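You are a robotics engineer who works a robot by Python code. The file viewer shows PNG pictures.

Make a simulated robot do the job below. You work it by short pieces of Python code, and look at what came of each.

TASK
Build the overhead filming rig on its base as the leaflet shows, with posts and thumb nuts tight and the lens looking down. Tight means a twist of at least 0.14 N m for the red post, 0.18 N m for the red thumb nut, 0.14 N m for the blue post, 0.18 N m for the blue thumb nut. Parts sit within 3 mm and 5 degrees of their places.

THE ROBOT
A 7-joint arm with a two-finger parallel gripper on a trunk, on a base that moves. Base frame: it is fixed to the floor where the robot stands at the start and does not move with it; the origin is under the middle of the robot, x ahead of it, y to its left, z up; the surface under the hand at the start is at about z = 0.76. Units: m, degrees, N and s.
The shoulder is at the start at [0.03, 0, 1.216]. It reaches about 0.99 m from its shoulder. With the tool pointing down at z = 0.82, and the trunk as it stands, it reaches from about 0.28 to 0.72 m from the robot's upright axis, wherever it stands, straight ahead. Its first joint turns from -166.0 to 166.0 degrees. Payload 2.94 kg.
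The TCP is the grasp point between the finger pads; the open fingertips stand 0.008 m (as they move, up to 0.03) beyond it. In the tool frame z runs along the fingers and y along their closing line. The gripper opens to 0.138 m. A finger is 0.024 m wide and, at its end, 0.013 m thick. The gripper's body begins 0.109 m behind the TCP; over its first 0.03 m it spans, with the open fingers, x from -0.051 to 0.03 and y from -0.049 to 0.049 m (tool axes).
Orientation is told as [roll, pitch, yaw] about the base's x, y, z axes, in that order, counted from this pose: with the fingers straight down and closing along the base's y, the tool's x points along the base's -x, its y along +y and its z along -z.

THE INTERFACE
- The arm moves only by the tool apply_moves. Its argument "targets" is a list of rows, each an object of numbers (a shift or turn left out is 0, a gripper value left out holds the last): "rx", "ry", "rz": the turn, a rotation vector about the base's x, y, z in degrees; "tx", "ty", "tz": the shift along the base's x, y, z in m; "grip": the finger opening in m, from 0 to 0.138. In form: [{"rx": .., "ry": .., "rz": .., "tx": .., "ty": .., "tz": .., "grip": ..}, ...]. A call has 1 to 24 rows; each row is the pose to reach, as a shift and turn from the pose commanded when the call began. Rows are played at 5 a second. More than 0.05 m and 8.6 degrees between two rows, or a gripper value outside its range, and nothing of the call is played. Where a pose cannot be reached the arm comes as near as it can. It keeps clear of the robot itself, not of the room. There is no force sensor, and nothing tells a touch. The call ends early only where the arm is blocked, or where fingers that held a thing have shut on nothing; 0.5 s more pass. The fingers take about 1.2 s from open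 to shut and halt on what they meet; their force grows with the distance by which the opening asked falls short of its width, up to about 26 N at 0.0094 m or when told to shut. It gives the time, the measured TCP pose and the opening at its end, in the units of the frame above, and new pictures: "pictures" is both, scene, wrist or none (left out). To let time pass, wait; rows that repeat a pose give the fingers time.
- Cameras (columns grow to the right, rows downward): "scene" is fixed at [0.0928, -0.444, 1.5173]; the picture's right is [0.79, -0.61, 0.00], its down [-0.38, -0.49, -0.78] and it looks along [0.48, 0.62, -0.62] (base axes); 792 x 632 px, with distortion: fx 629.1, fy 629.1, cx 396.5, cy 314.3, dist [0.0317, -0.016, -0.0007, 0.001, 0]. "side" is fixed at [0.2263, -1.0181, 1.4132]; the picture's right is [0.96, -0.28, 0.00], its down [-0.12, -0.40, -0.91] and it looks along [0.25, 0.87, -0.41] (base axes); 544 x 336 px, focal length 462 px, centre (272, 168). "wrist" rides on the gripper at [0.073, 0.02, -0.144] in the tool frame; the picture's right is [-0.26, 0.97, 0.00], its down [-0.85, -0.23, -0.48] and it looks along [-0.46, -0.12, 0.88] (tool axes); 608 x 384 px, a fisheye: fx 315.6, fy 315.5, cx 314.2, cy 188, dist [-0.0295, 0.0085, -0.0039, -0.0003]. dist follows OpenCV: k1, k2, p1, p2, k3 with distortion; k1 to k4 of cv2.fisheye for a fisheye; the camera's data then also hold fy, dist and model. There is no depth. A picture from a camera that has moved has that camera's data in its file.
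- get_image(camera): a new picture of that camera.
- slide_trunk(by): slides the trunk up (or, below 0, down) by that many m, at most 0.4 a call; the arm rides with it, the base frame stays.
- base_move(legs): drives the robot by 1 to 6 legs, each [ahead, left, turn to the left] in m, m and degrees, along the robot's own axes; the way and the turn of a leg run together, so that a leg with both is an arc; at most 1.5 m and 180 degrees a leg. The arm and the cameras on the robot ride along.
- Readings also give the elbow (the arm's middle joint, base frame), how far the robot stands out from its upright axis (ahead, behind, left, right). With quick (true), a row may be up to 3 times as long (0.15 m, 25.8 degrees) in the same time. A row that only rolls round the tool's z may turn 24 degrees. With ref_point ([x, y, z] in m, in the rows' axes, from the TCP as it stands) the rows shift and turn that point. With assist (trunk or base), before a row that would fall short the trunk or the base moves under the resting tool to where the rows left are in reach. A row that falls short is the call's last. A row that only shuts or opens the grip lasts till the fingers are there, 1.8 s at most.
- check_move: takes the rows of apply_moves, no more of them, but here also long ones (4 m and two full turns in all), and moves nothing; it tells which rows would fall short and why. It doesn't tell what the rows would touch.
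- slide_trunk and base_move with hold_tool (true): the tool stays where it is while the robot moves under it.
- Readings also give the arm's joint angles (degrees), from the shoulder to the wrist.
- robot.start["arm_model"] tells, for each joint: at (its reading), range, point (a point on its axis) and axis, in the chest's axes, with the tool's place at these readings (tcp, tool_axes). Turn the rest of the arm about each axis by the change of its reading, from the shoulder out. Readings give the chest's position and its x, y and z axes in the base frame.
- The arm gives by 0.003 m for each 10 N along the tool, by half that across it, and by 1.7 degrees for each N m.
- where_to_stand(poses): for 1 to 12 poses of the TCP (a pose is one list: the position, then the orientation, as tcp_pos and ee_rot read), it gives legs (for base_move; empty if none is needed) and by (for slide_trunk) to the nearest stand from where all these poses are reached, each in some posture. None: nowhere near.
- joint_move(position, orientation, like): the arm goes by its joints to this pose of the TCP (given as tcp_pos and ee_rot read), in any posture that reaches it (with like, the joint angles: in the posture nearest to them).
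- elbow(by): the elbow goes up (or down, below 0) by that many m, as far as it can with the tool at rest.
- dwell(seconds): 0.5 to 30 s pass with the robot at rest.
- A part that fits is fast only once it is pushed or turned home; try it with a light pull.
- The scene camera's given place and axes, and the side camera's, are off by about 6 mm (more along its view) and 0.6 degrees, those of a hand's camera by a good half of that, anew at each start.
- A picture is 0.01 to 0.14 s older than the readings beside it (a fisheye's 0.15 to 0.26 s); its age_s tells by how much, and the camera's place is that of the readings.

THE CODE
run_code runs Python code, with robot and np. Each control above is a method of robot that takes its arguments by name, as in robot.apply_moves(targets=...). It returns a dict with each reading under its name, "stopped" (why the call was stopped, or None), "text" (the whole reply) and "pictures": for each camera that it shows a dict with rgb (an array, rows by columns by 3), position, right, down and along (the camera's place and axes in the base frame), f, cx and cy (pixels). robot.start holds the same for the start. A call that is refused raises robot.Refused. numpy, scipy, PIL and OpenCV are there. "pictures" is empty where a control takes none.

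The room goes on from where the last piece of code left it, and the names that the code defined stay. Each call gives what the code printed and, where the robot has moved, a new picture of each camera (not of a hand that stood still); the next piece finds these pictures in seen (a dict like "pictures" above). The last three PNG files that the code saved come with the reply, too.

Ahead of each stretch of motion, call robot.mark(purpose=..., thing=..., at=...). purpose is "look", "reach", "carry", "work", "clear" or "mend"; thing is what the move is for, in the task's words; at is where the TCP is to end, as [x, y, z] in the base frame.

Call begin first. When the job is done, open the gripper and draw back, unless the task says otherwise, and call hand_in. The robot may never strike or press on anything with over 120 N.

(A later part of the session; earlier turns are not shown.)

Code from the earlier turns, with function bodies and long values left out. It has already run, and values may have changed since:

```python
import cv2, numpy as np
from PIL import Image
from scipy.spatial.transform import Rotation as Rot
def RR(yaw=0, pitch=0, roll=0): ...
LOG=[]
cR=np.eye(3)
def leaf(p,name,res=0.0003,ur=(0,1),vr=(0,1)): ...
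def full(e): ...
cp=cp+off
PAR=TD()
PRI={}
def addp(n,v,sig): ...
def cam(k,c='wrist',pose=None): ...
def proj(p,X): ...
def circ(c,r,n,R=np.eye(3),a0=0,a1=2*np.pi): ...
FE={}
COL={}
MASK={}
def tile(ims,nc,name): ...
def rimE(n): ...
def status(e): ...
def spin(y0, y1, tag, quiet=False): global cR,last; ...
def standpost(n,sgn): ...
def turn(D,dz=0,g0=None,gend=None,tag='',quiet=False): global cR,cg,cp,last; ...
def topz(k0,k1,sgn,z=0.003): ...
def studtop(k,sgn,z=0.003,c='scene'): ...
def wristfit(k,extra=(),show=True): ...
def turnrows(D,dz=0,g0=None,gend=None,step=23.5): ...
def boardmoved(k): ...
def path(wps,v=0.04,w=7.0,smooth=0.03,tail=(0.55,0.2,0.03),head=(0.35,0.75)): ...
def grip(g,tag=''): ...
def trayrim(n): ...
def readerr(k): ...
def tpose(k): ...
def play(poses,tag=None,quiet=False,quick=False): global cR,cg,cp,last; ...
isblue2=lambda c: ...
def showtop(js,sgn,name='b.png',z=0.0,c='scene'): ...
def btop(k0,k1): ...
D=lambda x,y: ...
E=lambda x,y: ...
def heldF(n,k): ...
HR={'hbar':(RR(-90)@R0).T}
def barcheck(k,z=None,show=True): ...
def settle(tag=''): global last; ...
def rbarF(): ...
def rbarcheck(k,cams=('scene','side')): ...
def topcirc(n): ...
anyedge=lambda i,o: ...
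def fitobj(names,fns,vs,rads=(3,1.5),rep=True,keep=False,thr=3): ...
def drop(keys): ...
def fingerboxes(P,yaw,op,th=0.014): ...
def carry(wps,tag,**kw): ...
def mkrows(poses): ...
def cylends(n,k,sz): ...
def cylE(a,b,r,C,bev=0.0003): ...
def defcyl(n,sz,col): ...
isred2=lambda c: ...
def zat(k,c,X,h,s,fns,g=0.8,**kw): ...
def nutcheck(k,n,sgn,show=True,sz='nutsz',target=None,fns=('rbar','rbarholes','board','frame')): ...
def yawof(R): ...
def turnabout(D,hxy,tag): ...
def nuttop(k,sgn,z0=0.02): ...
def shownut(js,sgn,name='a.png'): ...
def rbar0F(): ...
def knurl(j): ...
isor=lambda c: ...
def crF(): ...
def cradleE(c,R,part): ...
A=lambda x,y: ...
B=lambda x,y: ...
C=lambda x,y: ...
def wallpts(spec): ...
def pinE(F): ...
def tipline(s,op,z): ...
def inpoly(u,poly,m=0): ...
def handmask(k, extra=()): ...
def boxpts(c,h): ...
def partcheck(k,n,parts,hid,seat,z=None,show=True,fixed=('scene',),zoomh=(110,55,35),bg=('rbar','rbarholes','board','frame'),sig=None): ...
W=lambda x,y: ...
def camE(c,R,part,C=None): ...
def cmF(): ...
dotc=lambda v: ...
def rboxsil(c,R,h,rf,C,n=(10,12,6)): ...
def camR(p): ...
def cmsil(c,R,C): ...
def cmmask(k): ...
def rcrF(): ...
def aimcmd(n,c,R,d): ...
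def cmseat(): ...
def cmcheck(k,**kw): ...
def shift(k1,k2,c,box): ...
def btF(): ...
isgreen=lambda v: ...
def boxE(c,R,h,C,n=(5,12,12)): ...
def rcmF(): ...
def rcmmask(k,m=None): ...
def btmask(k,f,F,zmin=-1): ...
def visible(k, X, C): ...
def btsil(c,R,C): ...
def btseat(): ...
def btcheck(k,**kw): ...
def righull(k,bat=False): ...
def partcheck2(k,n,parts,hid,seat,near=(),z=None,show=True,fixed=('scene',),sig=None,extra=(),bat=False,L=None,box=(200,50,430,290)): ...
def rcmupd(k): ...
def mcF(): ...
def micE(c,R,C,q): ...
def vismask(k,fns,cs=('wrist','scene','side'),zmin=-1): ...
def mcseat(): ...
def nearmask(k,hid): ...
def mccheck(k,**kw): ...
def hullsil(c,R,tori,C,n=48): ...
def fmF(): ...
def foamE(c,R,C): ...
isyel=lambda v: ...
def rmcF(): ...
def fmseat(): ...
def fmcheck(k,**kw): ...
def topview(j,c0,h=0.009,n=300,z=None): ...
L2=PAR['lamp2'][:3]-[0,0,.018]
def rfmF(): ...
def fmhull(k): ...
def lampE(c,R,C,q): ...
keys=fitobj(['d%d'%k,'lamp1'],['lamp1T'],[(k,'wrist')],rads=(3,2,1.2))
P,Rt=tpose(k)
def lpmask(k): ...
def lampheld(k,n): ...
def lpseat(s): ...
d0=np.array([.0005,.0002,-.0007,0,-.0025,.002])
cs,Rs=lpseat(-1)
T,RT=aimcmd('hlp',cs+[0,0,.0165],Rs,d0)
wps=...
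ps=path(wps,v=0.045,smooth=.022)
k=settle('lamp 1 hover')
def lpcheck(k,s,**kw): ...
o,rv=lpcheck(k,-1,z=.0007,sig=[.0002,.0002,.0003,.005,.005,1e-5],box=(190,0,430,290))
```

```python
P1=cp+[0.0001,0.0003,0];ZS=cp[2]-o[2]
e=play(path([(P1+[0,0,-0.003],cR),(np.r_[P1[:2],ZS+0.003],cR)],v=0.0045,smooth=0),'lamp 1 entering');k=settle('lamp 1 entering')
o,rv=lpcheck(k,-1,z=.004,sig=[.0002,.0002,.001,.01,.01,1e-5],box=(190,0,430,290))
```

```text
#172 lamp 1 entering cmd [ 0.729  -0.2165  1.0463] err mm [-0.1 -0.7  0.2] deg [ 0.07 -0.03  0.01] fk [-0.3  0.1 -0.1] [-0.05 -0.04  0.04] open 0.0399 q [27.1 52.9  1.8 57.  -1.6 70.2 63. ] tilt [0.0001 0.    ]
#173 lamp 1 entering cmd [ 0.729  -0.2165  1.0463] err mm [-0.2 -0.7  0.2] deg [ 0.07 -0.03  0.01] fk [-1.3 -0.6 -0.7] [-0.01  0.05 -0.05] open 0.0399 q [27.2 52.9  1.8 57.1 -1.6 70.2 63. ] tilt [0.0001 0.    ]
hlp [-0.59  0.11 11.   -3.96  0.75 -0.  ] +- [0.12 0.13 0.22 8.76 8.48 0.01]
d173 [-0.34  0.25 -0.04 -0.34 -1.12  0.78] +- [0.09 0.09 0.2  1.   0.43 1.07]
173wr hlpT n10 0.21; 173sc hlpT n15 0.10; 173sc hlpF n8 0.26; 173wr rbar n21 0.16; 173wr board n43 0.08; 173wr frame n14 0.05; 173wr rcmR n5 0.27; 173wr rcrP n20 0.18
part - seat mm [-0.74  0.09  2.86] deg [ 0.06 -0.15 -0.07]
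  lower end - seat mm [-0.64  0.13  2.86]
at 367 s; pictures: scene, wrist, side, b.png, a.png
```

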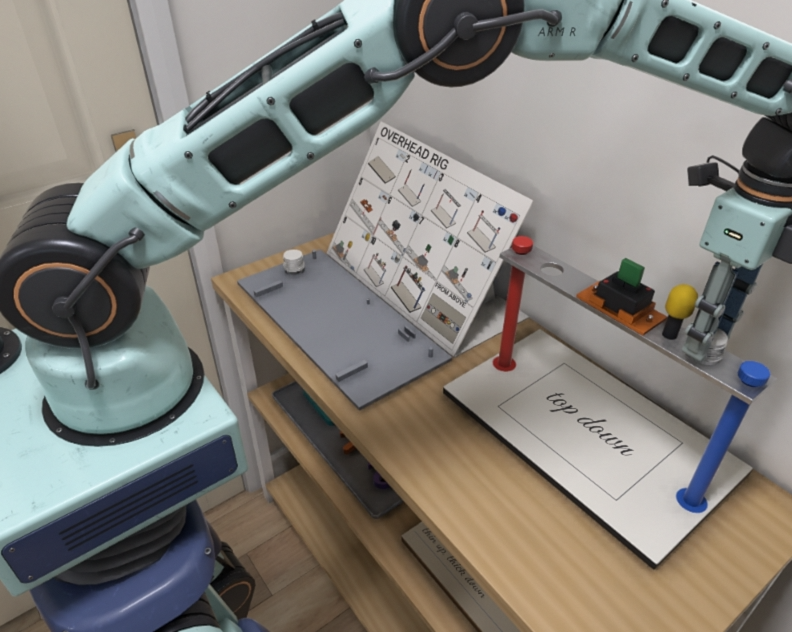

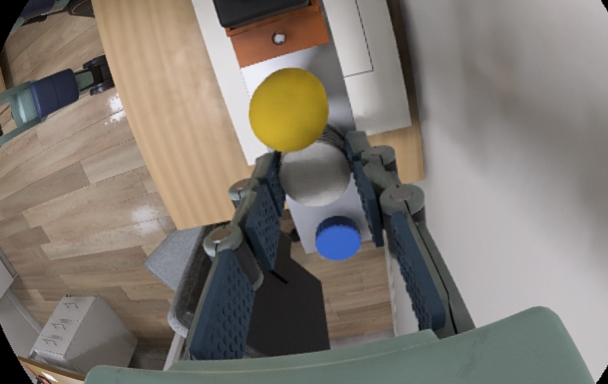

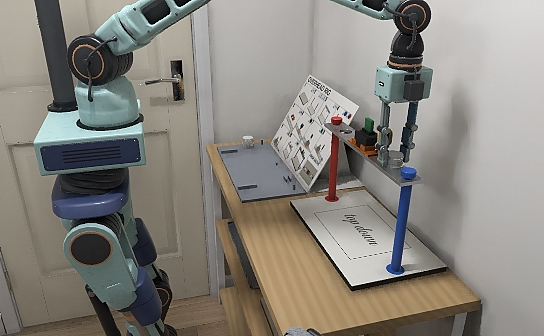

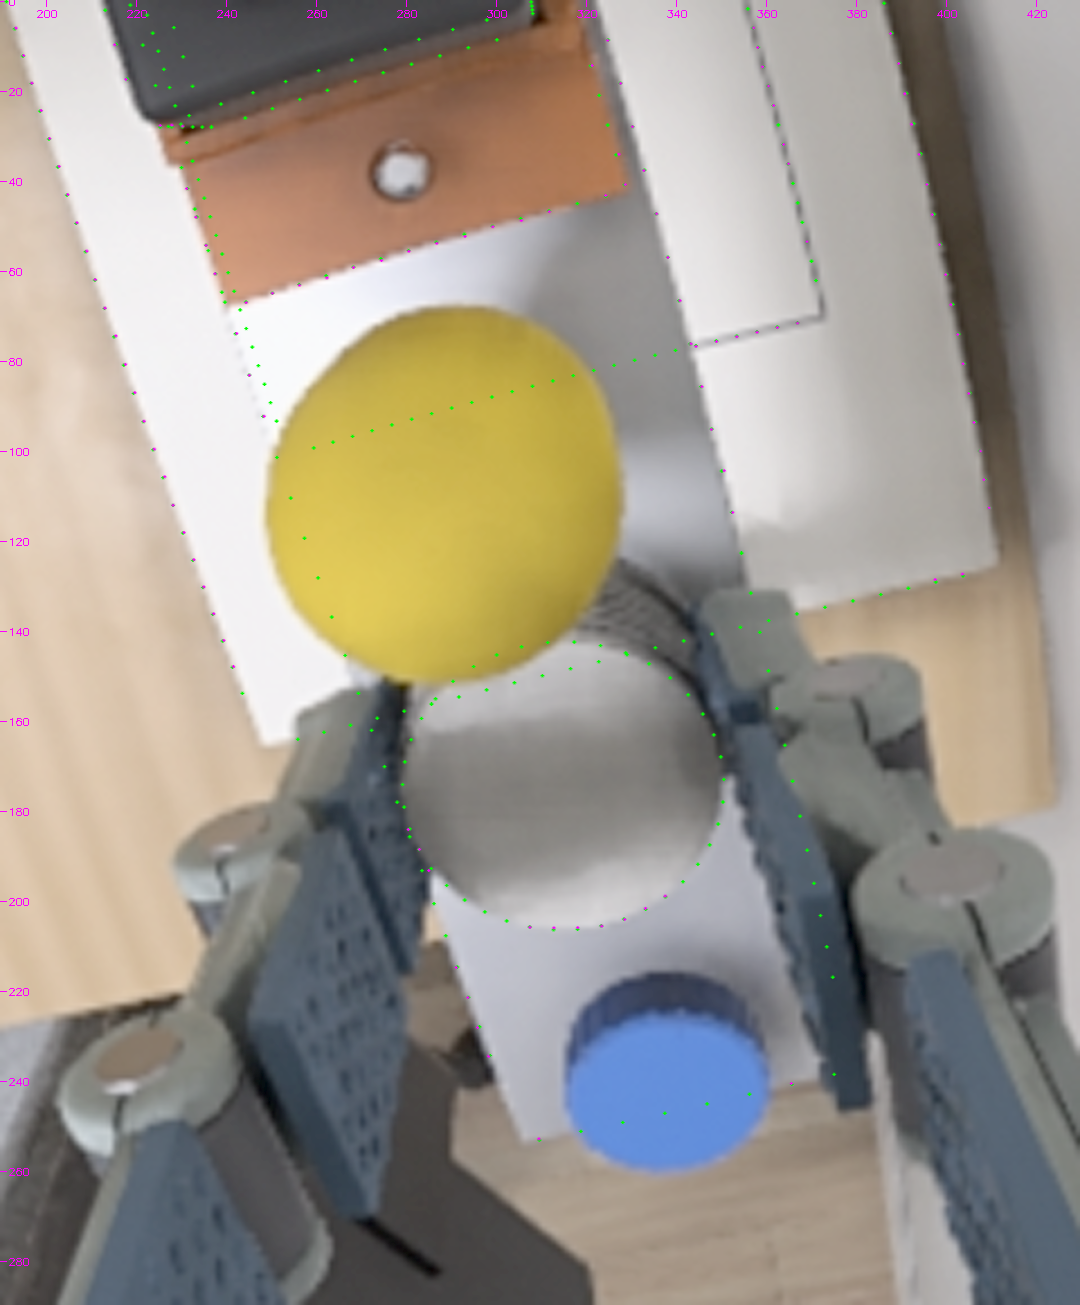

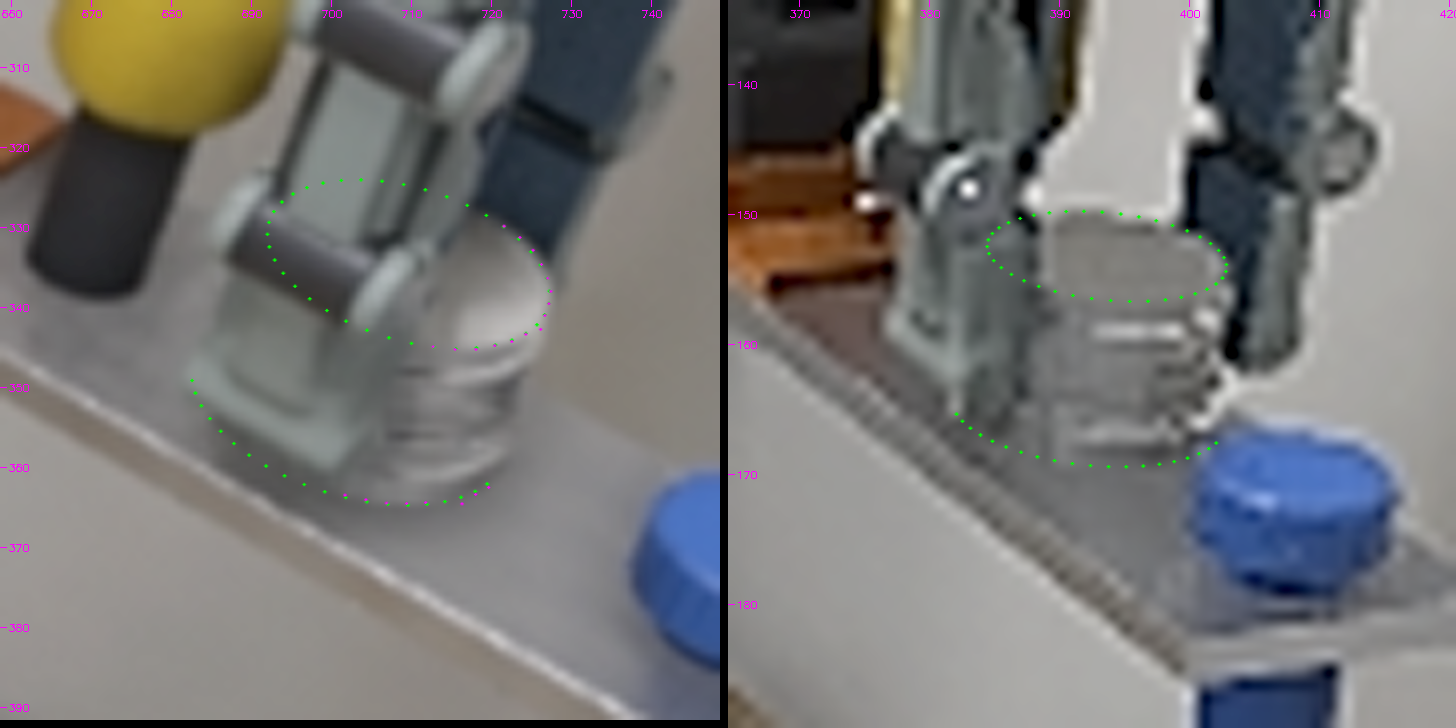

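```python
P1=np.r_[cp[:2]+[0.0006,0],ZS]
robot.mark(purpose='work',thing='lamp',at=P1.tolist())
play([(P1+[0,0,h],cR,None) for h in(.002,.0005,-.0005)],'lamp 1 down');k1=settle('lamp 1 down')
o,rv=lpcheck(k1,-1,z=.004,sig=[.0002,.0002,.001,.01,.01,1e-5],show=False)
play([(P1+[0,0,h],cR,None) for h in(-.002,-.004,-.006)],'lamp 1 pressed');k2=settle('lamp 1 pressed')
o,rv=lpcheck(k2,-1,z=.004,sig=[.0002,.0002,.001,.01,.01,1e-5],show=False)
print(shift(k1,k2,'scene',(706,330,730,366)))
```

```text
#174 lamp 1 down cmd [ 0.7296 -0.2165  1.0428] err mm [-0.5 -0.7  0.9] deg [ 0.07 -0.03  0.01] fk [-0.2 -0.2  0.8] [-0.04 -0.05 -0.06] open 0.0399 q [27.1 53.2  1.8 56.9 -1.6 70.  63.1] tilt [-0.0001  0.    ]
#175 lamp 1 down cmd [ 0.7296 -0.2165  1.0428] err mm [-0.5 -0.9  0.9] deg [ 0.07 -0.03  0.01] fk [-0.2 -0.2  0.7] [-0.04 -0.05 -0.06] open 0.0399 q [27.1 53.2  1.8 56.9 -1.6 70.  63.1] tilt [0. 0.]
hlp [-0.62  0.04 11.11 -5.88 -1.26  0.  ] +- [0.12 0.13 0.21 8.91 8.3  0.01]
d175 [-0.1   0.21  1.06 -0.83 -1.18  0.64] +- [0.09 0.09 0.2  1.   0.44 1.09]
175wr hlpT n10 0.15; 175sc hlpT n14 0.10; 175sc hlpF n9 0.17; 175wr rbar n21 0.20; 175wr board n43 0.08; 175wr frame n13 0.05; 175wr rcmR n4 0.28; 175wr rcrP n18 0.17
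part - seat mm [0.02 0.01 0.34] deg [-0.08 -0.27 -0.08]
  lower end - seat mm [ 0.21 -0.05  0.34]
#176 lamp 1 pressed cmd [ 0.7296 -0.2165  1.0373] err mm [-0.6 -0.8  6.3] deg [-0.03 -0.04  0.01] fk [ 0.6 -0.3  7.1] [-0.14 -0.07 -0.02] open 0.0399 q [27.  53.4  1.7 56.7 -1.6 70.  63.1] tilt [-0.0011  0.0005]
#177 lamp 1 pressed cmd [ 0.7296 -0.2165  1.0373] err mm [-0.6 -0.8  6.3] deg [-0.03 -0.04  0.01] fk [ 0.2 -0.1  7. ] [-0.1   0.02 -0.02] open 0.0399 q [27.  53.4  1.7 56.7 -1.6 70.1 63.1] tilt [-0.0011  0.0005]
hlp [-0.63  0.02 11.14 -8.82 -2.67  0.  ] +- [0.12 0.13 0.21 8.91 8.29 0.01]
d177 [-0.11  0.29  6.47 -2.73 -1.99  0.73] +- [0.09 0.09 0.2  1.   0.43 1.09]
177wr hlpT n10 0.24; 177sc hlpT n14 0.13; 177sc hlpF n9 0.14; 177wr rbar n21 0.21; 177wr board n44 0.09; 177wr frame n16 0.08; 177wr rcmR n4 0.32; 177wr rcrP n18 0.21
part - seat mm [0.   0.06 0.23] deg [-0.27 -0.49 -0.07]
  lower end - seat mm [ 0.34 -0.13  0.23]
[-0.04  0.01]
at 369 s; pictures: scene, wrist, side
```

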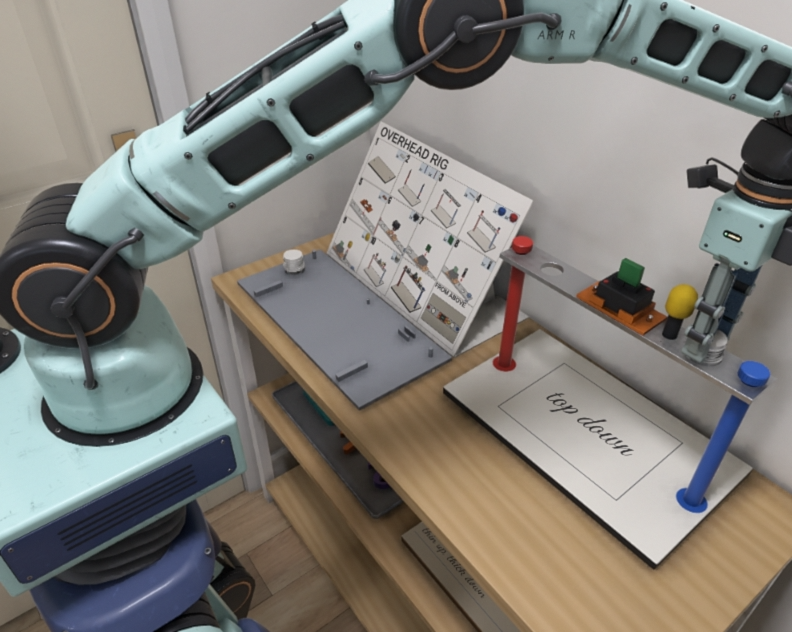

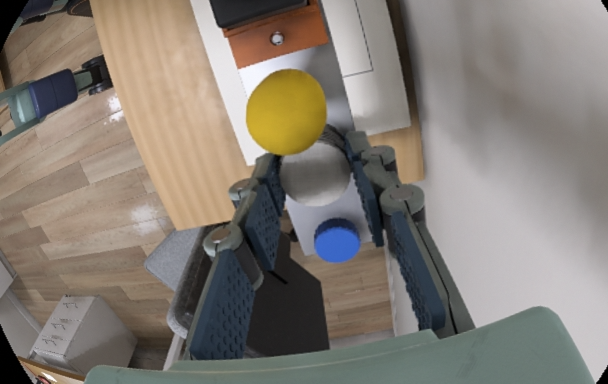

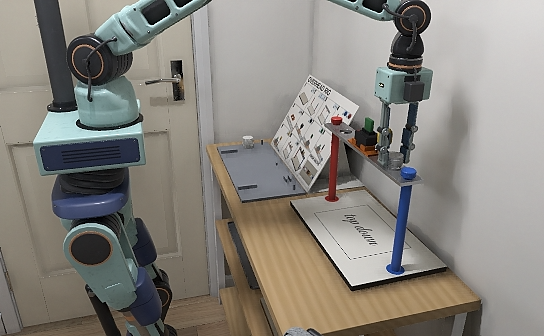

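```python
play(path([(np.r_[cp[:2],1.0453],cR)],v=0.004,smooth=0),'lamp 1 pulled');k=settle('lamp 1 pulled')
o,rv=lpcheck(k,-1,z=.004,sig=[.0002,.0002,.001,.01,.01,1e-5],show=False)
print(shift(175,k,'scene',(706,330,730,366)))
```

```text
#178 lamp 1 pulled cmd [ 0.7296 -0.2165  1.0453] err mm [ 0.9 -0.6 -0.6] deg [ 0.17 -0.03  0.01] fk [-0.5 -0.6  0.1] [-0.03 -0.05 -0.06] open 0.0399 q [27.1 53.1  1.7 56.8 -1.5 70.2 63. ] tilt [0. 0.]
#179 lamp 1 pulled cmd [ 0.7296 -0.2165  1.0453] err mm [ 1.  -0.7 -0.6] deg [ 0.07 -0.03  0.01] fk [-0.5 -0.6  0.1] [-0.03 -0.04 -0.06] open 0.0399 q [27.1 53.1  1.7 56.8 -1.5 70.2 63. ] tilt [0.0001 0.    ]
hlp [ -0.69  -0.03  11.3  -10.26  -5.42   0.  ] +- [0.12 0.13 0.21 8.78 8.28 0.01]
d179 [ 0.01  0.29 -0.39 -0.75 -1.25  0.87] +- [0.09 0.09 0.2  0.99 0.43 1.08]
179wr hlpT n10 0.22; 179sc hlpT n15 0.10; 179sc hlpF n8 0.16; 179wr rbar n21 0.15; 179wr board n43 0.09; 179wr frame n15 0.06; 179wr rcmR n5 0.31; 179wr rcrP n20 0.26
part - seat mm [0.07 0.02 1.16] deg [-0.31 -0.53 -0.06]
  lower end - seat mm [ 0.44 -0.19  1.16]
[ 0.22 -0.51]
at 371 s; pictures: scene, wrist, side
```

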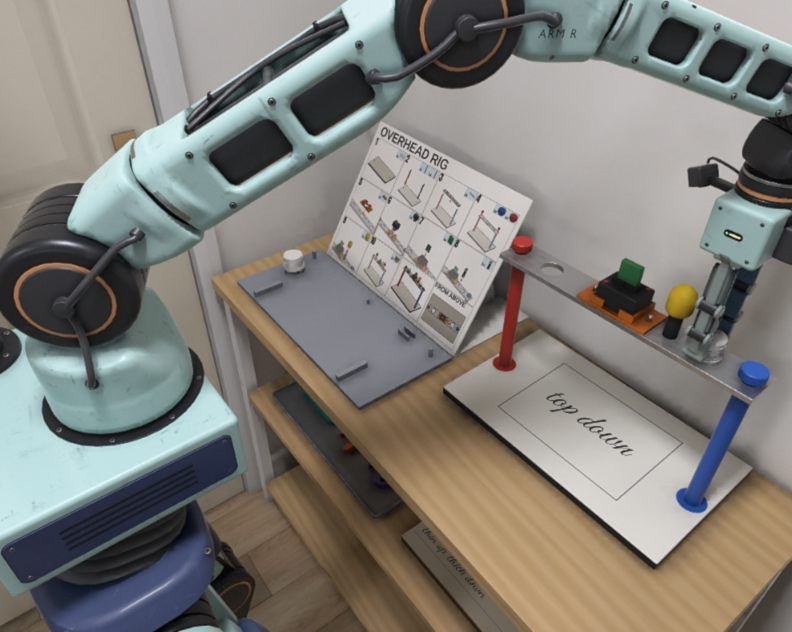

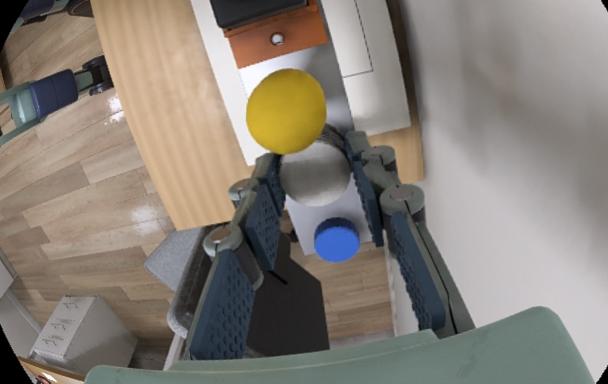

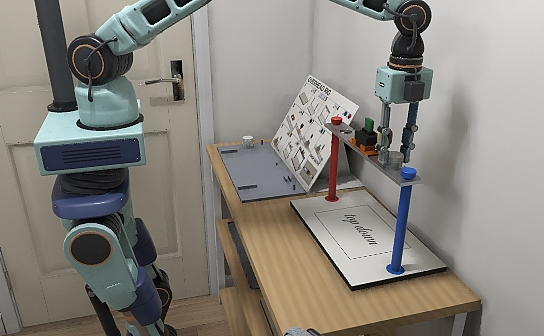

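```python
play([(np.r_[cp[:2],1.0428],cR,None)]*2,'lamp 1 down',quiet=True)
robot.mark(purpose='clear',thing='lamp',at=(cp+[0,0,.04]).tolist())
e=grip(0.058,'lamp 1 released');k=len(LOG)-1;print(shift(175,k,'scene',(712,345,730,366)))
print(LOG[4]['cmd'][0],yawof(LOG[4]['cmd'][1]))
addp('lamp2',np.r_[PAR['lamp2'][:2],0.8088,.01907],[.002,.002,.0003,.0001])
drop(fitobj(['lamp2'],['lamp2T'],[(5,'wrist'),(k,'scene'),(k,'side'),(103,'wrist')],rads=(2,1.2)))
G=np.r_[PAR['lamp2'][:2],0.8195];Rg=RR(-60)
wps=[(cp+[0,-0.002,0.05],cR,None,0.028),([0.655,-0.19,1.115],RR(-87)),([0.585,0.03,1.09],RR(-80)),([0.57,0.36,0.99],RR(-66)),(G+[0,0,0.085],Rg),(G+[0,0,0.04],Rg,None,0.033),(G,Rg,None,0.02)]
ps=path(wps,v=0.049,smooth=0.022);print(len(ps));print(np.array([p[0] for p in ps]).round(3)[:8])
rows=mkrows(ps[1::2]+ps[-1:]);print(robot.check_move(targets=rows)['text'][:400])
```

```text
#181 lamp 1 released cmd [ 0.7296 -0.2165  1.0428] err mm [ 0.4 -0.4  0.8] deg [ 0.07 -0.03  0.01] fk [ 0.2  0.4 -0.2] [-0.03 -0.05 -0.05] open 0.0582 q [27.  53.3  1.7 56.9 -1.5 69.9 63.1] tilt [0. 0.]
[0.05 0.18]
[0.6397 0.5639 0.95  ] 40.0
lamp2 [581.59 546.17 809.06  19.07] +- [0.08 0.07 0.17 0.1 ]
5wr lamp2T n40 0.31; 181sc lamp2T n39 0.10; 181si lamp2T n40 0.11; 103wr lamp2T n14 0.09
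26
[[ 0.73  -0.217  1.053]
 [ 0.729 -0.218  1.073]
 [ 0.713 -0.212  1.096]
 [ 0.673 -0.195  1.109]
 [ 0.647 -0.161  1.111]
 [ 0.631 -0.115  1.107]
 [ 0.617 -0.069  1.101]
 [ 0.602 -0.023  1.096]]
every row is in reach
at 373 s; pictures: scene, wrist, side
```

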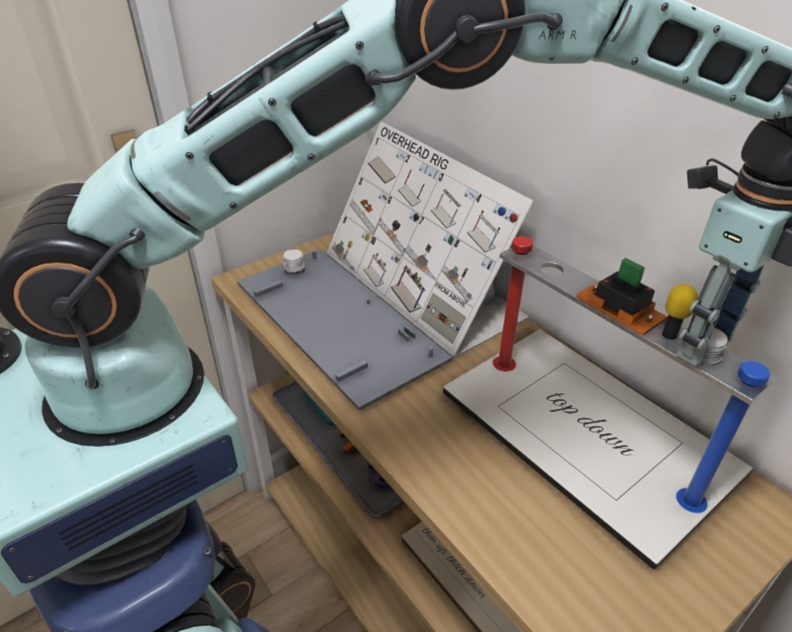

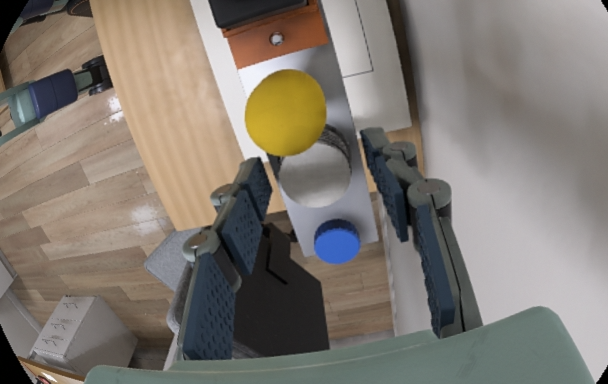

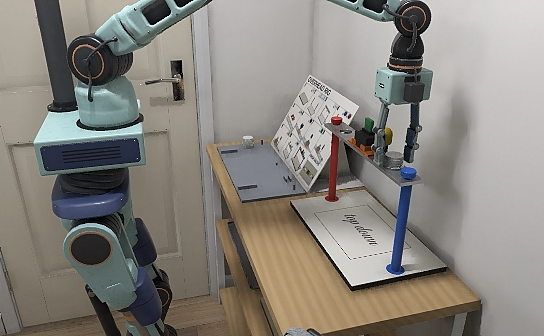

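```python
robot.mark(purpose='reach',thing='lamp',at=G.tolist())
wps=[(cp+[0,-0.002,0.062],cR,None,0.032),([0.655,-0.2,1.125],RR(-87)),([0.585,0.03,1.09],RR(-80)),([0.57,0.36,0.99],RR(-66)),(G+[0,-0.01,0.085],Rg),(G+[0,0,0.035],Rg,None,0.033)]
ps=path(wps,v=0.049,smooth=0.02);print(len(ps));print(np.array([p[0] for p in ps]).round(3)[[0,1,2,3,4,-5,-4,-3]])
assert len(ps)<=24
play(ps,'above lamp 2');k=settle('above lamp 2')
vismask(k,['lamp2T','lamp2F']);addp('lamp2',PAR['lamp2'].copy(),[.0006,.0006,.0003,1e-5])
keys=fitobj(['d%d'%k,'lamp2'],['lamp2T','lamp2F'],[(k,'wrist')],rads=(3,2,1.2))
P,Rt=tpose(k);print('lamp - tool',(PAR['lamp2'][:3]-P)*1e3)
tile([zat(k,'wrist',L2,75,5,['lamp2T','lamp2F']),zat(k,'scene',L2,35,10,['lamp2T','lamp2F'])],2,'a.png');drop(keys)
```

```text
25
[[ 0.73  -0.217  1.054]
 [ 0.729 -0.218  1.077]
 [ 0.72  -0.216  1.103]
 [ 0.682 -0.206  1.118]
 [ 0.651 -0.18   1.122]
 [ 0.581  0.525  0.907]
 [ 0.582  0.541  0.879]
 [ 0.582  0.545  0.862]]
Traceback (most recent call last):
  File "code149", line 4, in <module>
    assert len(ps)<=24
           ^^^^^^^^^^^
AssertionError
at 373 s; pictures: none, as the robot has not moved
```

```python
wps=[(cp+[0,-0.002,0.062],cR,None,0.035),([0.66,-0.195,1.125],RR(-87)),([0.595,0.03,1.09],RR(-80)),([0.58,0.36,0.98],RR(-66)),(G+[0,-0.015,0.085],Rg),(G+[0,0,0.04],Rg,None,0.04)]
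ps=path(wps,v=0.049,smooth=0.02,tail=(0.55,0.2));print(len(ps));print(np.array([p[0] for p in ps]).round(3)[[0,1,2,3,4,-4,-3,-2]])
assert len(ps)<=24 and ps[3][0][2]>1.115
play(ps,'above lamp 2');k=settle('above lamp 2')
vismask(k,['lamp2T','lamp2F']);addp('lamp2',PAR['lamp2'].copy(),[.0006,.0006,.0003,1e-5])
keys=fitobj(['d%d'%k,'lamp2'],['lamp2T','lamp2F'],[(k,'wrist')],rads=(3,2,1.2))
P,Rt=tpose(k);print('lamp - tool',(PAR['lamp2'][:3]-P)*1e3)
tile([zat(k,'wrist',L2,75,5,['lamp2T','lamp2F']),zat(k,'scene',L2,35,10,['lamp2T','lamp2F'])],2,'a.png');drop(keys)
```

```text
23
[[ 0.73  -0.217  1.055]
 [ 0.729 -0.218  1.08 ]
 [ 0.715 -0.213  1.107]
 [ 0.676 -0.198  1.12 ]
 [ 0.651 -0.164  1.12 ]
 [ 0.581  0.507  0.914]
 [ 0.582  0.536  0.887]
 [ 0.582  0.544  0.867]]
#182 above lamp 2 cmd [0.5816 0.5462 0.8595] err mm [-0.3 -0.4 -0.4] deg [-0.19  0.12  0.2 ] fk [-0.4 -0.1 -0.2] [-0.17  0.24  0.04] open 0.0582 q [-41.2  68.9  13.1  59.4 -15.2  53.5 115.2] tilt [ 0.     -0.0001]
#183 above lamp 2 cmd [0.5816 0.5462 0.8595] err mm [-0.3 -0.3 -0.6] deg [-0.1   0.17  0.2 ] fk [-0.1  0.3 -0.3] [-0.1   0.18  0.04] open 0.0582 q [-41.2  68.9  13.1  59.4 -15.2  53.4 115.2] tilt [0. 0.]
d183 [ 0.06 -0.08 -0.11 -1.02  3.2   2.05] +- [0.39 0.39 0.37 1.51 1.52 1.57]
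lamp2 [581.33 546.3  809.    19.07] +- [0.39 0.4  0.27 0.01]
183wr lamp2T n40 0.12; 183wr lamp2F n18 0.12
lamp - tool [ -0.3188   0.2182 -50.3895]
at 378 s; pictures: scene, wrist, side, a.png
```

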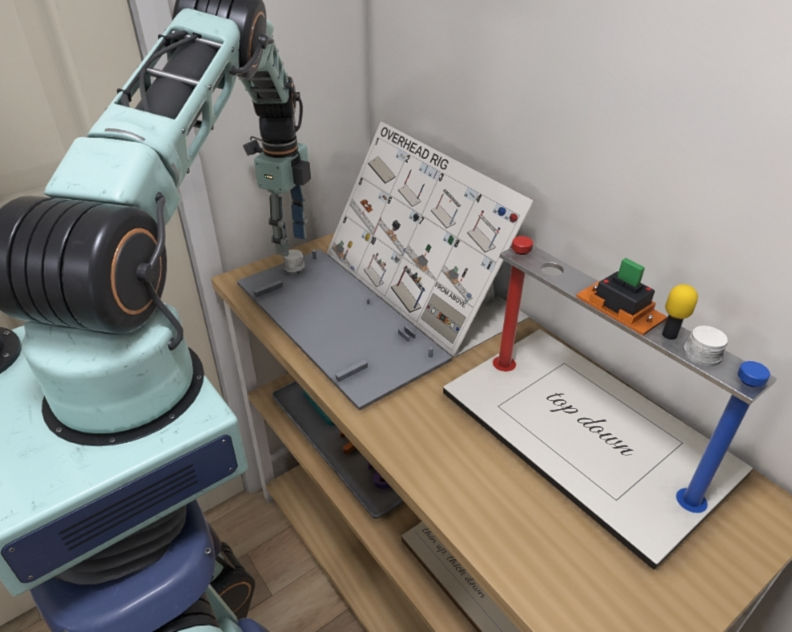

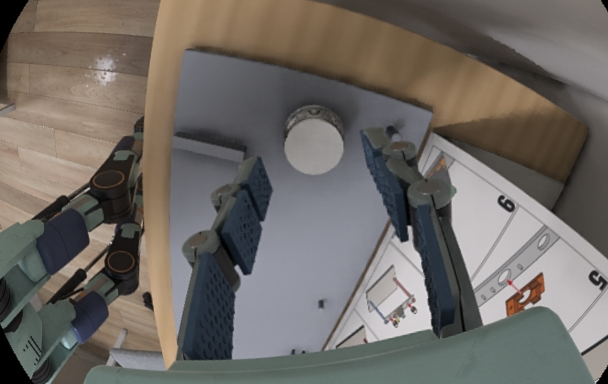

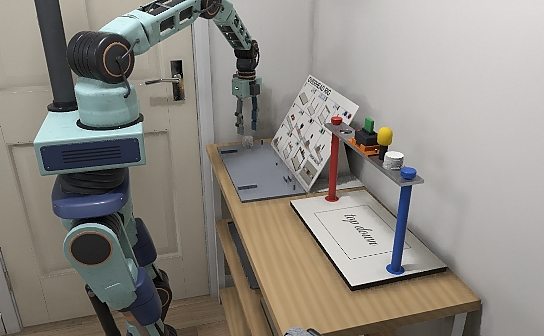

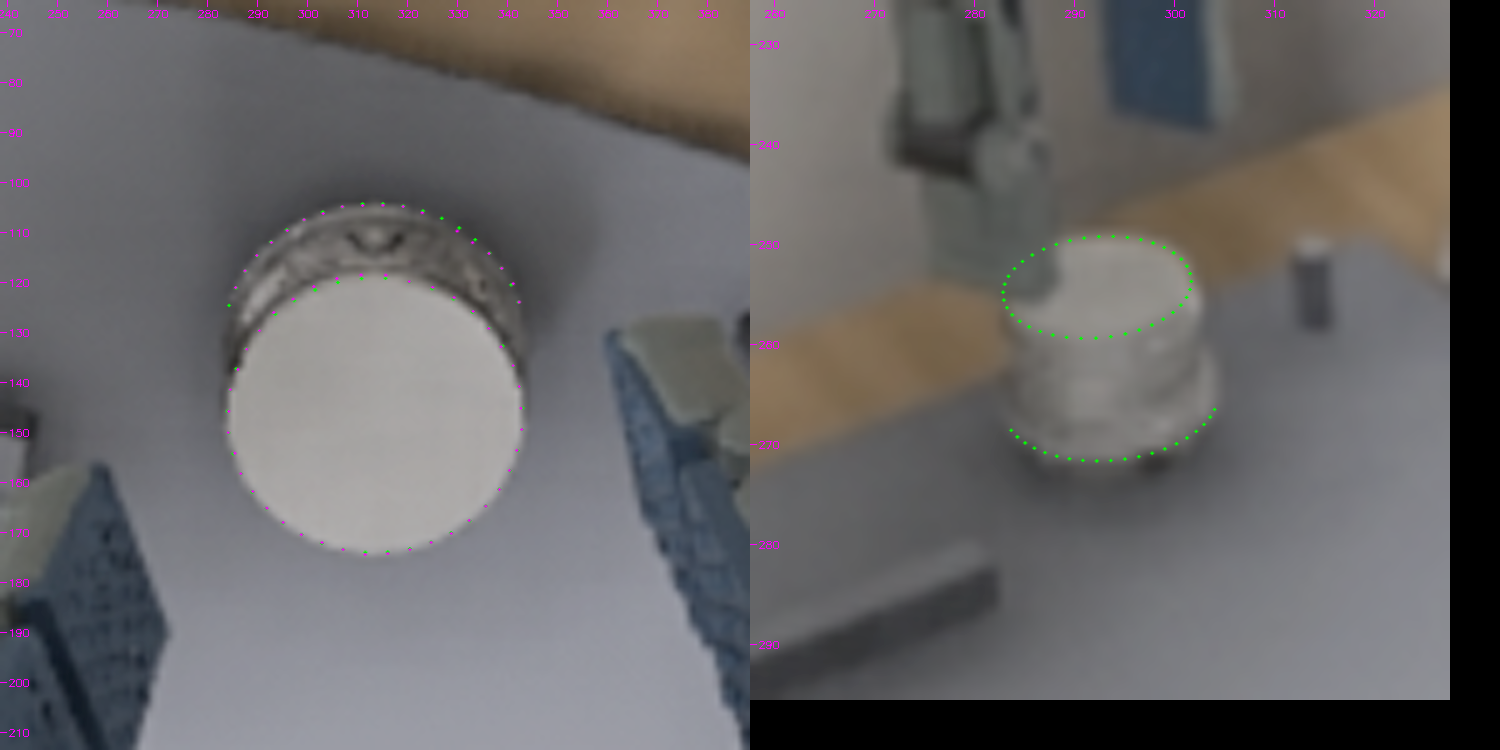

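```python
G2=G+[-0.0002,0.0002,0]
ps=path([(G2,Rg)],v=0.018,smooth=0)+[(G2,Rg,0.0)]
e=full(play(ps,'lamp 2 gripped'));k=len(LOG)-1
P,Rt=tpose(k);h=Rt.T@(PAR['lamp2'][:3]-P);print(h)
addp('hlp',np.r_[h[0],.0001,h[2],0,0,0],[.0008,.0003,.0005,.005,.005,1e-5]);lpmask(k)
keys=fitobj(['hlp'],['hlpT','hlpF'],[(k,'wrist')],rads=(2.5,1.5,1.2));zat(k,'wrist',L2,75,5,['hlpT','hlpF']);Image.fromarray(zat(k,'wrist',L2,75,5,['hlpT','hlpF'])).save('a.png');drop(keys)
d0=np.array([.0003,-.0002,-.0003,0,-.002,.001])
cs,Rs=lpseat(1);T,RT=aimcmd('hlp',cs+[0,0,.0165],Rs,d0);print(T,Rot.from_matrix(RT).as_euler('xyz',degrees=True))
wps=[(cp+[0,0,0.045],cR,None,0.025),([0.585,0.42,0.985],RR(-68)),([0.64,0.16,1.11],RR(-84)),(T+[0,0.004,0.05],RT),(T,RT,None,0.018)]
ps=path(wps,v=0.046,smooth=.022);print(len(ps));print(np.array([p[0] for p in ps]).round(3)[8:])
```

```text
#184 lamp 2 gripped cmd [0.5814 0.5464 0.8195] err mm [-0.3 -0.4  1.3] deg [-0.1   0.17  0.2 ] fk [-0.1 -0.6  0.2] [-0.22  0.19  0.04] open 0.0395 q [-41.1  73.5  13.7  57.  -16.9  51.5 115.8] tilt [0. 0.]
[0.0002 0.0002 0.011 ]
hlp [-0.03  0.05 11.13 -0.86 -1.02 -0.  ] +- [0.18 0.11 0.3  4.38 4.74 0.01]
184wr hlpT n16 0.09; 184wr hlpF n17 0.10
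[0.7227 0.0154 1.0603] [ -0.1636   0.0618 -88.4532]
22
[[0.604 0.328 1.029]
 [0.613 0.288 1.048]
 [0.621 0.249 1.067]
 [0.63  0.209 1.086]
 [0.639 0.17  1.103]
 [0.657 0.131 1.11 ]
 [0.68  0.093 1.11 ]
 [0.702 0.055 1.11 ]
 [0.719 0.025 1.106]
 [0.723 0.018 1.091]
 [0.723 0.016 1.074]
 [0.723 0.016 1.064]
 [0.723 0.015 1.061]
 [0.723 0.015 1.06 ]]
at 380 s; pictures: scene, wrist, side, a.png
```

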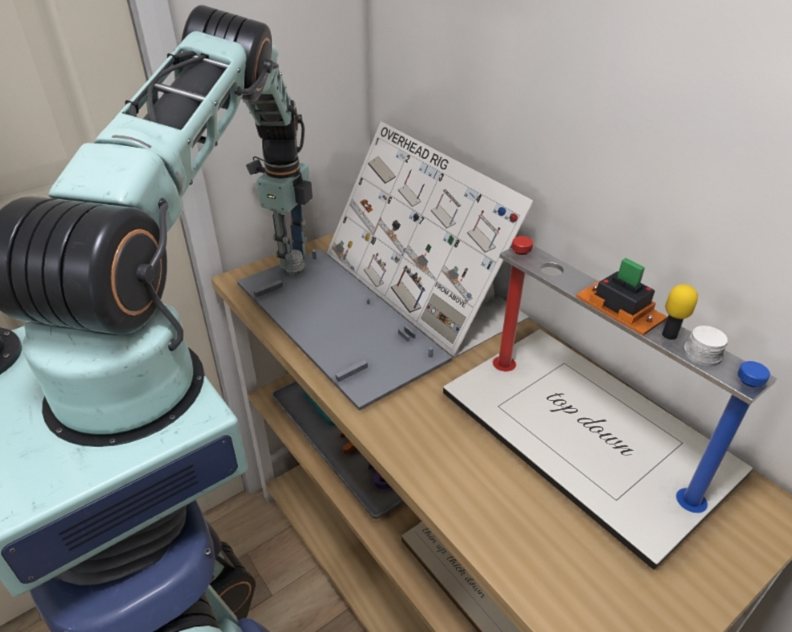

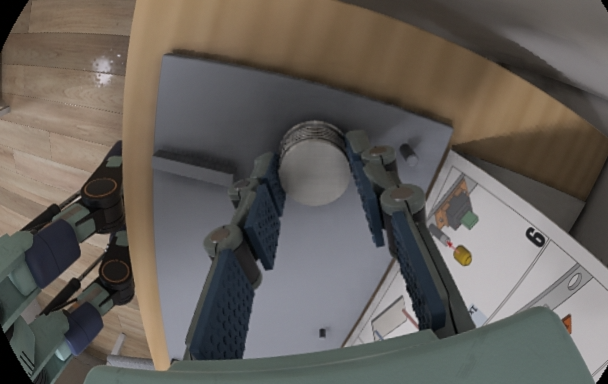

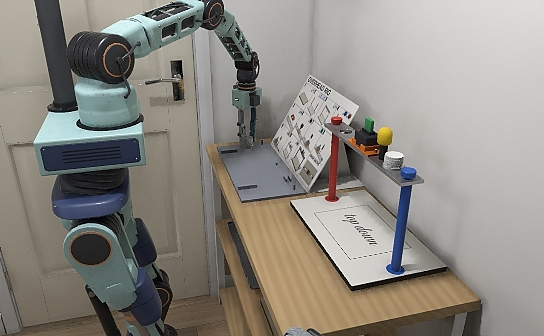

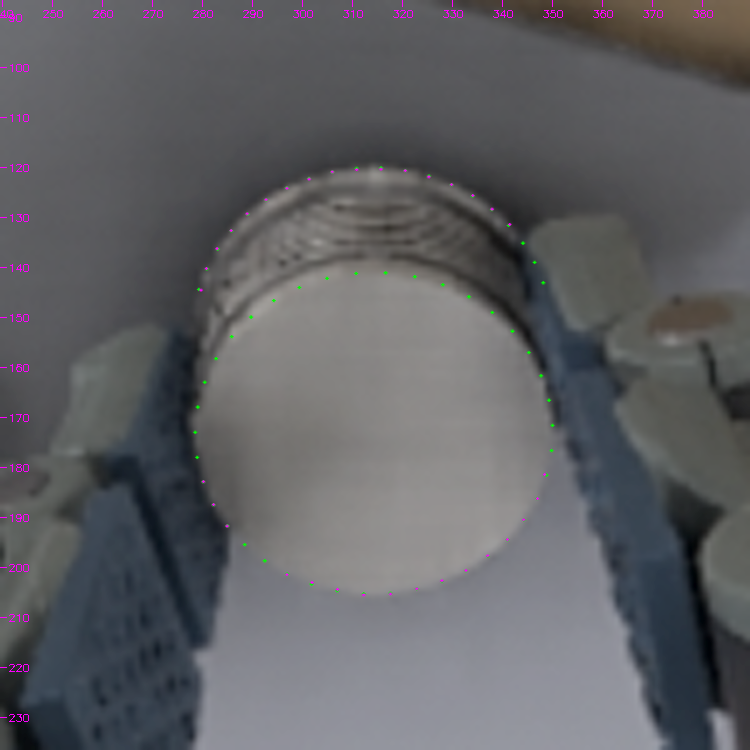

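```python
robot.mark(purpose='carry',thing='lamp',at=(T-[0,0,.0165]).tolist())
play(ps,'lamp 2 over hole');k=settle('lamp 2 hover')
o,rv=lpcheck(k,1,z=.0007,sig=[.0002,.0002,.0003,.005,.005,1e-5],box=(190,0,430,320))
```

```text
#185 lamp 2 over hole cmd [0.7227 0.0154 1.0603] err mm [ 0.5 -1.   1.4] deg [-0.06  0.03  0.15] fk [-0.1 -1.1  0.4] [0.03 0.03 0.  ] open 0.0395 q [ 9.2 39.7  5.6 79.3 -4.  61.4 85.5] tilt [0. 0.]
#186 lamp 2 hover cmd [0.7227 0.0154 1.0603] err mm [ 0.4 -0.9  1.5] deg [-0.06  0.03  0.15] fk [-0.1 -1.1  0.3] [0.03 0.03 0.  ] open 0.0395 q [ 9.2 39.7  5.6 79.3 -4.  61.4 85.5] tilt [0.0001 0.    ]
hlp [-0.    0.18 10.89 -3.94 -5.15  0.  ] +- [0.1  0.1  0.16 4.21 4.1  0.01]
d186 [-0.05 -1.49  0.57  4.12 -0.73  0.54] +- [0.07 0.13 0.12 0.66 0.43 0.61]
186wr hlpT n13 0.20; 186wr hlpF n16 0.20; 186sc hlpT n19 0.14; 186sc hlpF n9 0.15; 186wr rbar n28 0.28; 186wr board n65 0.09; 186wr frame n16 0.10; 186wr rcmD n22 0.11; 186wr rcmR n16 0.08; 186wr rcrP n18 0.15
part - seat mm [-0.23 -1.22 17.61] deg [ 0.   -0.11 -0.03]
  lower end - seat mm [-0.15 -1.21 17.61]
at 386 s; pictures: scene, wrist, side, b.png, a.png
```

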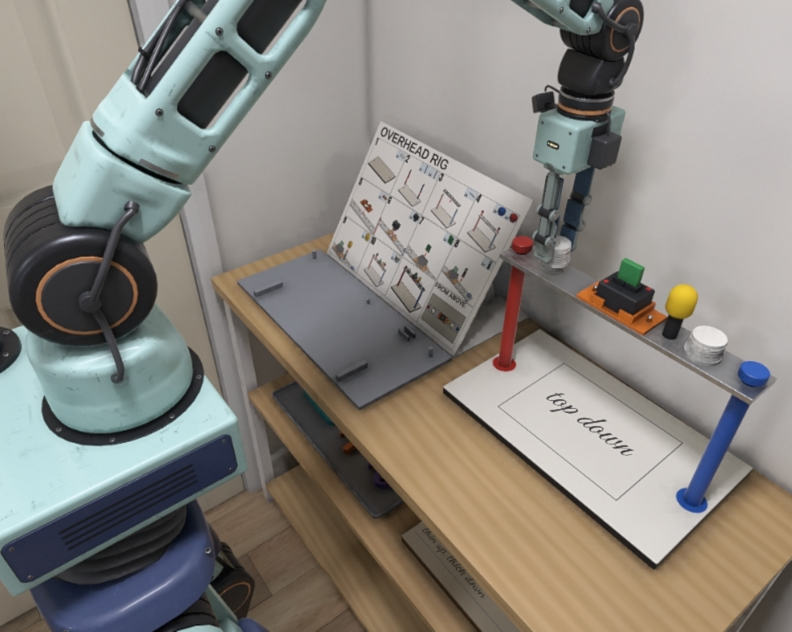

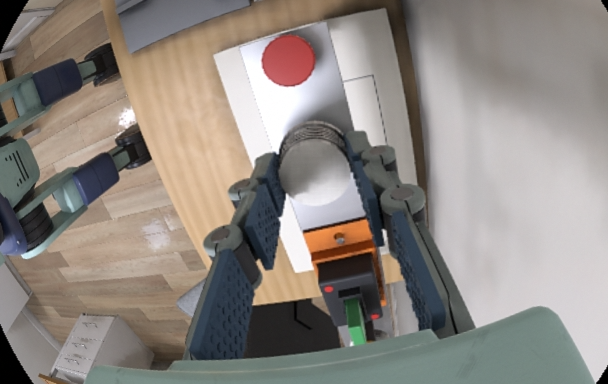

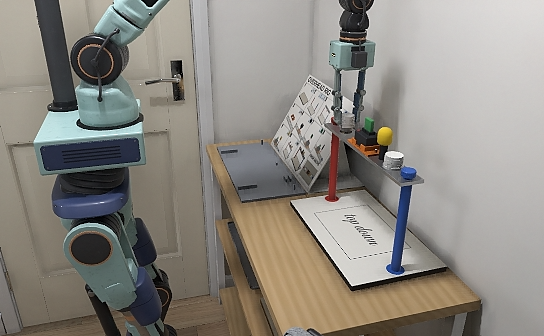

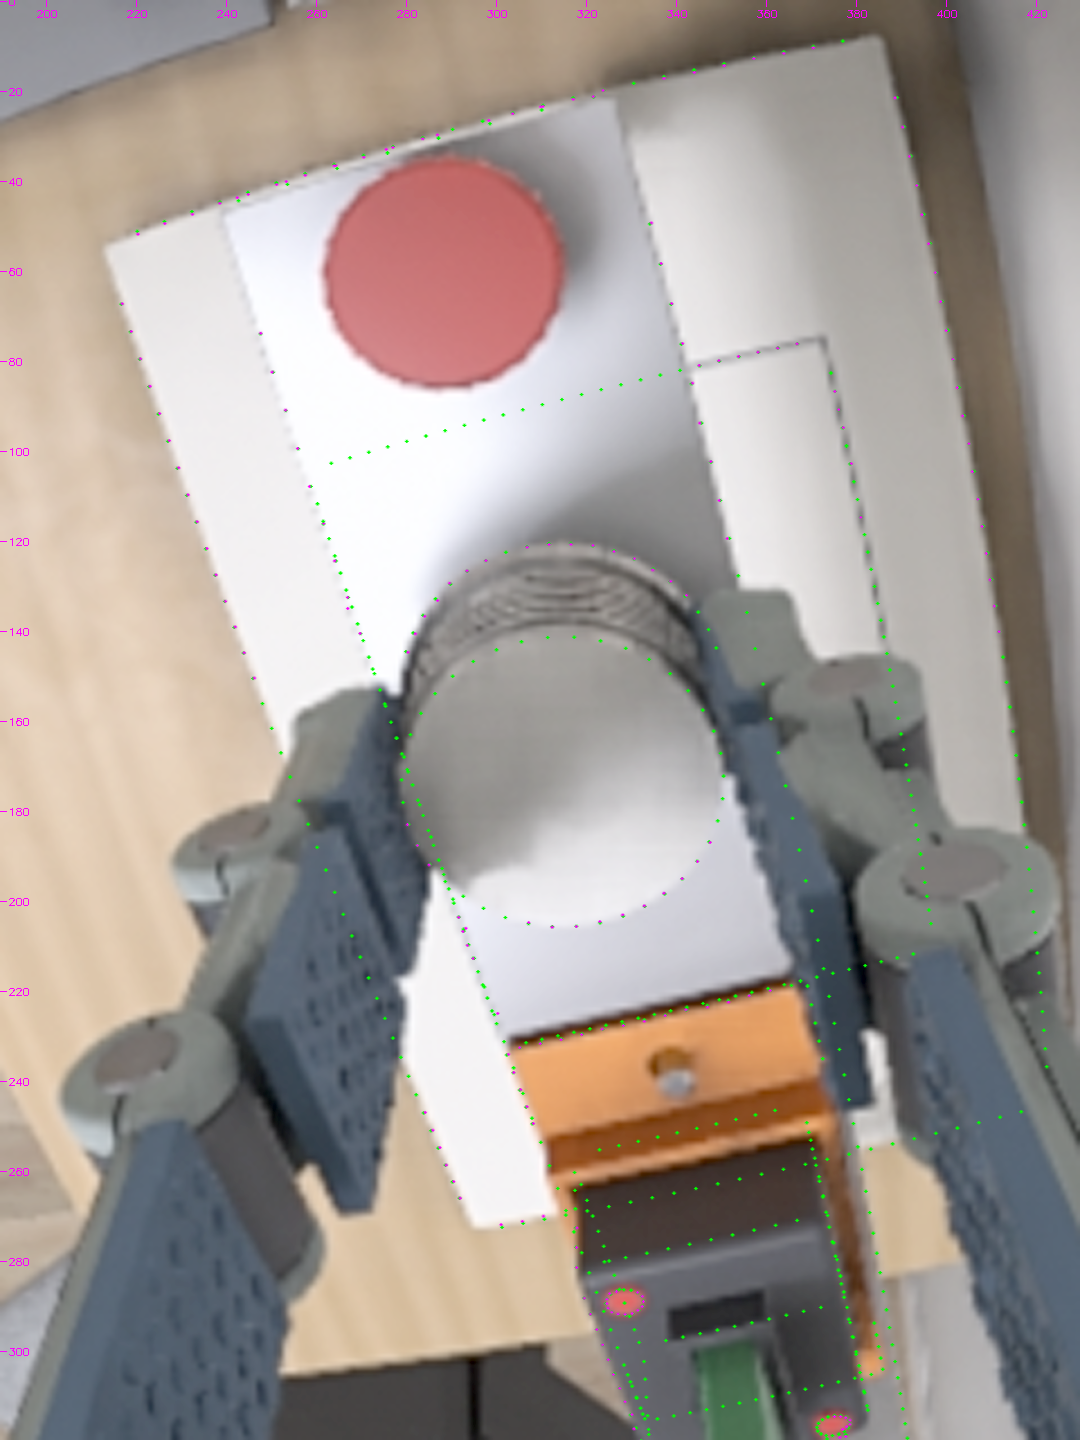

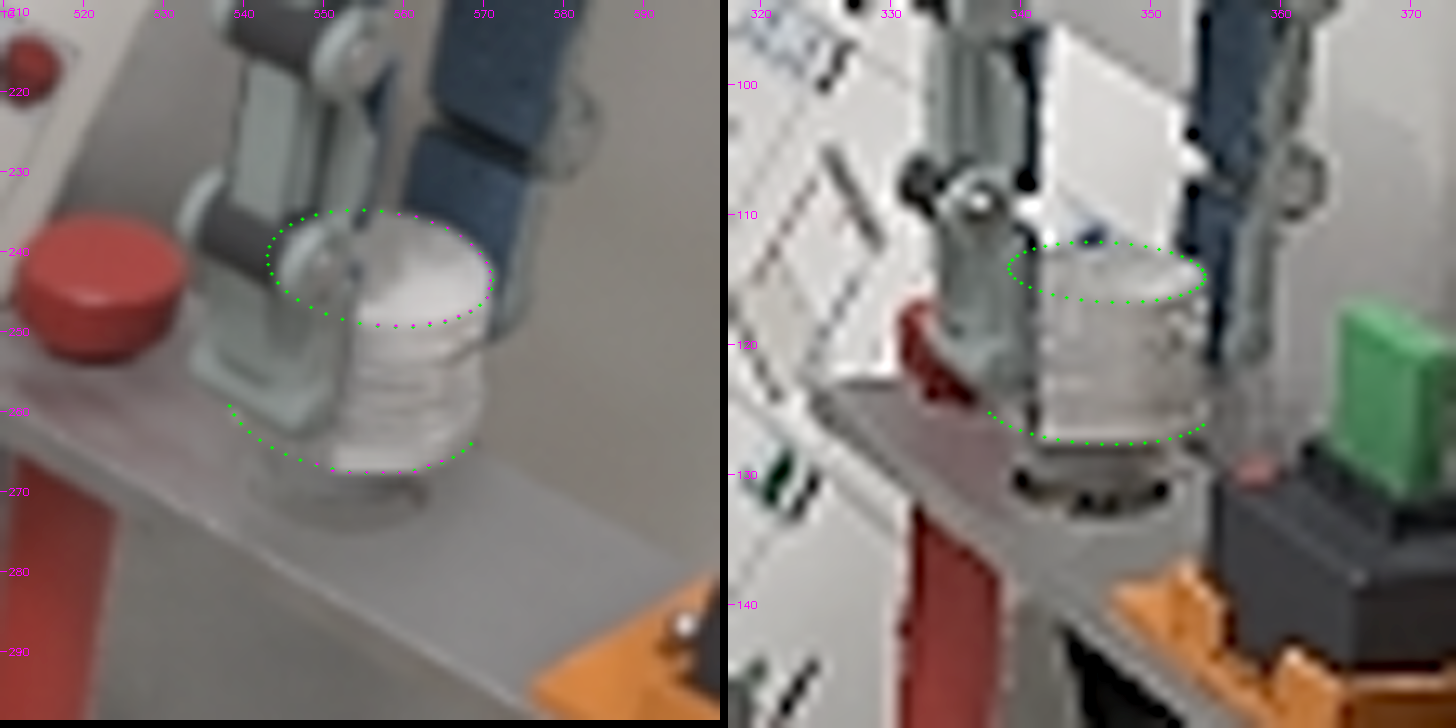

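```python
P1=cp+[0.0002,0.0010,0];ZS=cp[2]-o[2]+.0003
e=play(path([(P1+[0,0,-0.003],cR,None,.003),(np.r_[P1[:2],ZS+0.005],cR)],v=0.0045,smooth=0,tail=(0.55,0.2)),'lamp 2 entering')
if e['tcp'][2]-cp[2]<0.003 and e['chestax'][2,0]>-0.0004:
    play([(np.r_[P1[:2],ZS+h],cR,None) for h in(.0025,.0005,-.001,-.002)],'lamp 2 down')
k=settle('lamp 2 down')
o,rv=lpcheck(k,1,z=.004,sig=[.0002,.0002,.001,.01,.01,1e-5],box=(190,0,430,320))
```

```text
#187 lamp 2 entering cmd [0.7229 0.0164 1.048 ] err mm [ 0.1 -1.1 -0.1] deg [-0.16 -0.07  0.05] fk [-0.3  0.5 -0.5] [-0.06 -0.06  0.05] open 0.0395 q [ 8.8 40.5  5.4 80.2 -4.1 59.6 85.8] tilt [ 0.     -0.0002]
#188 lamp 2 down cmd [0.7229 0.0164 1.041 ] err mm [0.3 0.  3. ] deg [-0.16 -0.07  0.15] fk [ 0.7 -0.5  3.4] [-0.09 -0.09  0.07] open 0.0395 q [ 8.8 40.9  5.3 80.1 -4.1 59.3 85.7] tilt [-0.0006 -0.0001]
#189 lamp 2 down cmd [0.7229 0.0164 1.041 ] err mm [0.4 0.  3. ] deg [-0.16 -0.07  0.15] fk [ 0.4 -0.4  2.8] [-0.08  0.01  0.07] open 0.0395 q [ 8.8 41.   5.3 80.1 -4.1 59.3 85.7] tilt [-0.0006 -0.0001]
hlp [-0.19  0.07 11.38 -7.84 -6.19 -0.  ] +- [0.12 0.11 0.18 6.5  5.74 0.01]
d189 [ 0.09 -0.51  3.4   0.51 -1.27  1.21] +- [0.07 0.11 0.12 0.66 0.45 0.66]
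189wr hlpT n13 0.13; 189wr hlpF n14 0.10; 189sc hlpT n19 0.10; 189sc hlpF n9 0.16; 189wr rbar n27 0.22; 189wr board n57 0.11; 189wr frame n14 0.14; 189wr rcmD n13 0.07; 189wr rcmR n11 0.18; 189wr rcrP n18 0.21
part - seat mm [0.   0.53 0.65] deg [-0.26 -0.37  0.01]
  lower end - seat mm [0.26 0.35 0.65]
at 389 s; pictures: scene, wrist, side, b.png, a.png
```

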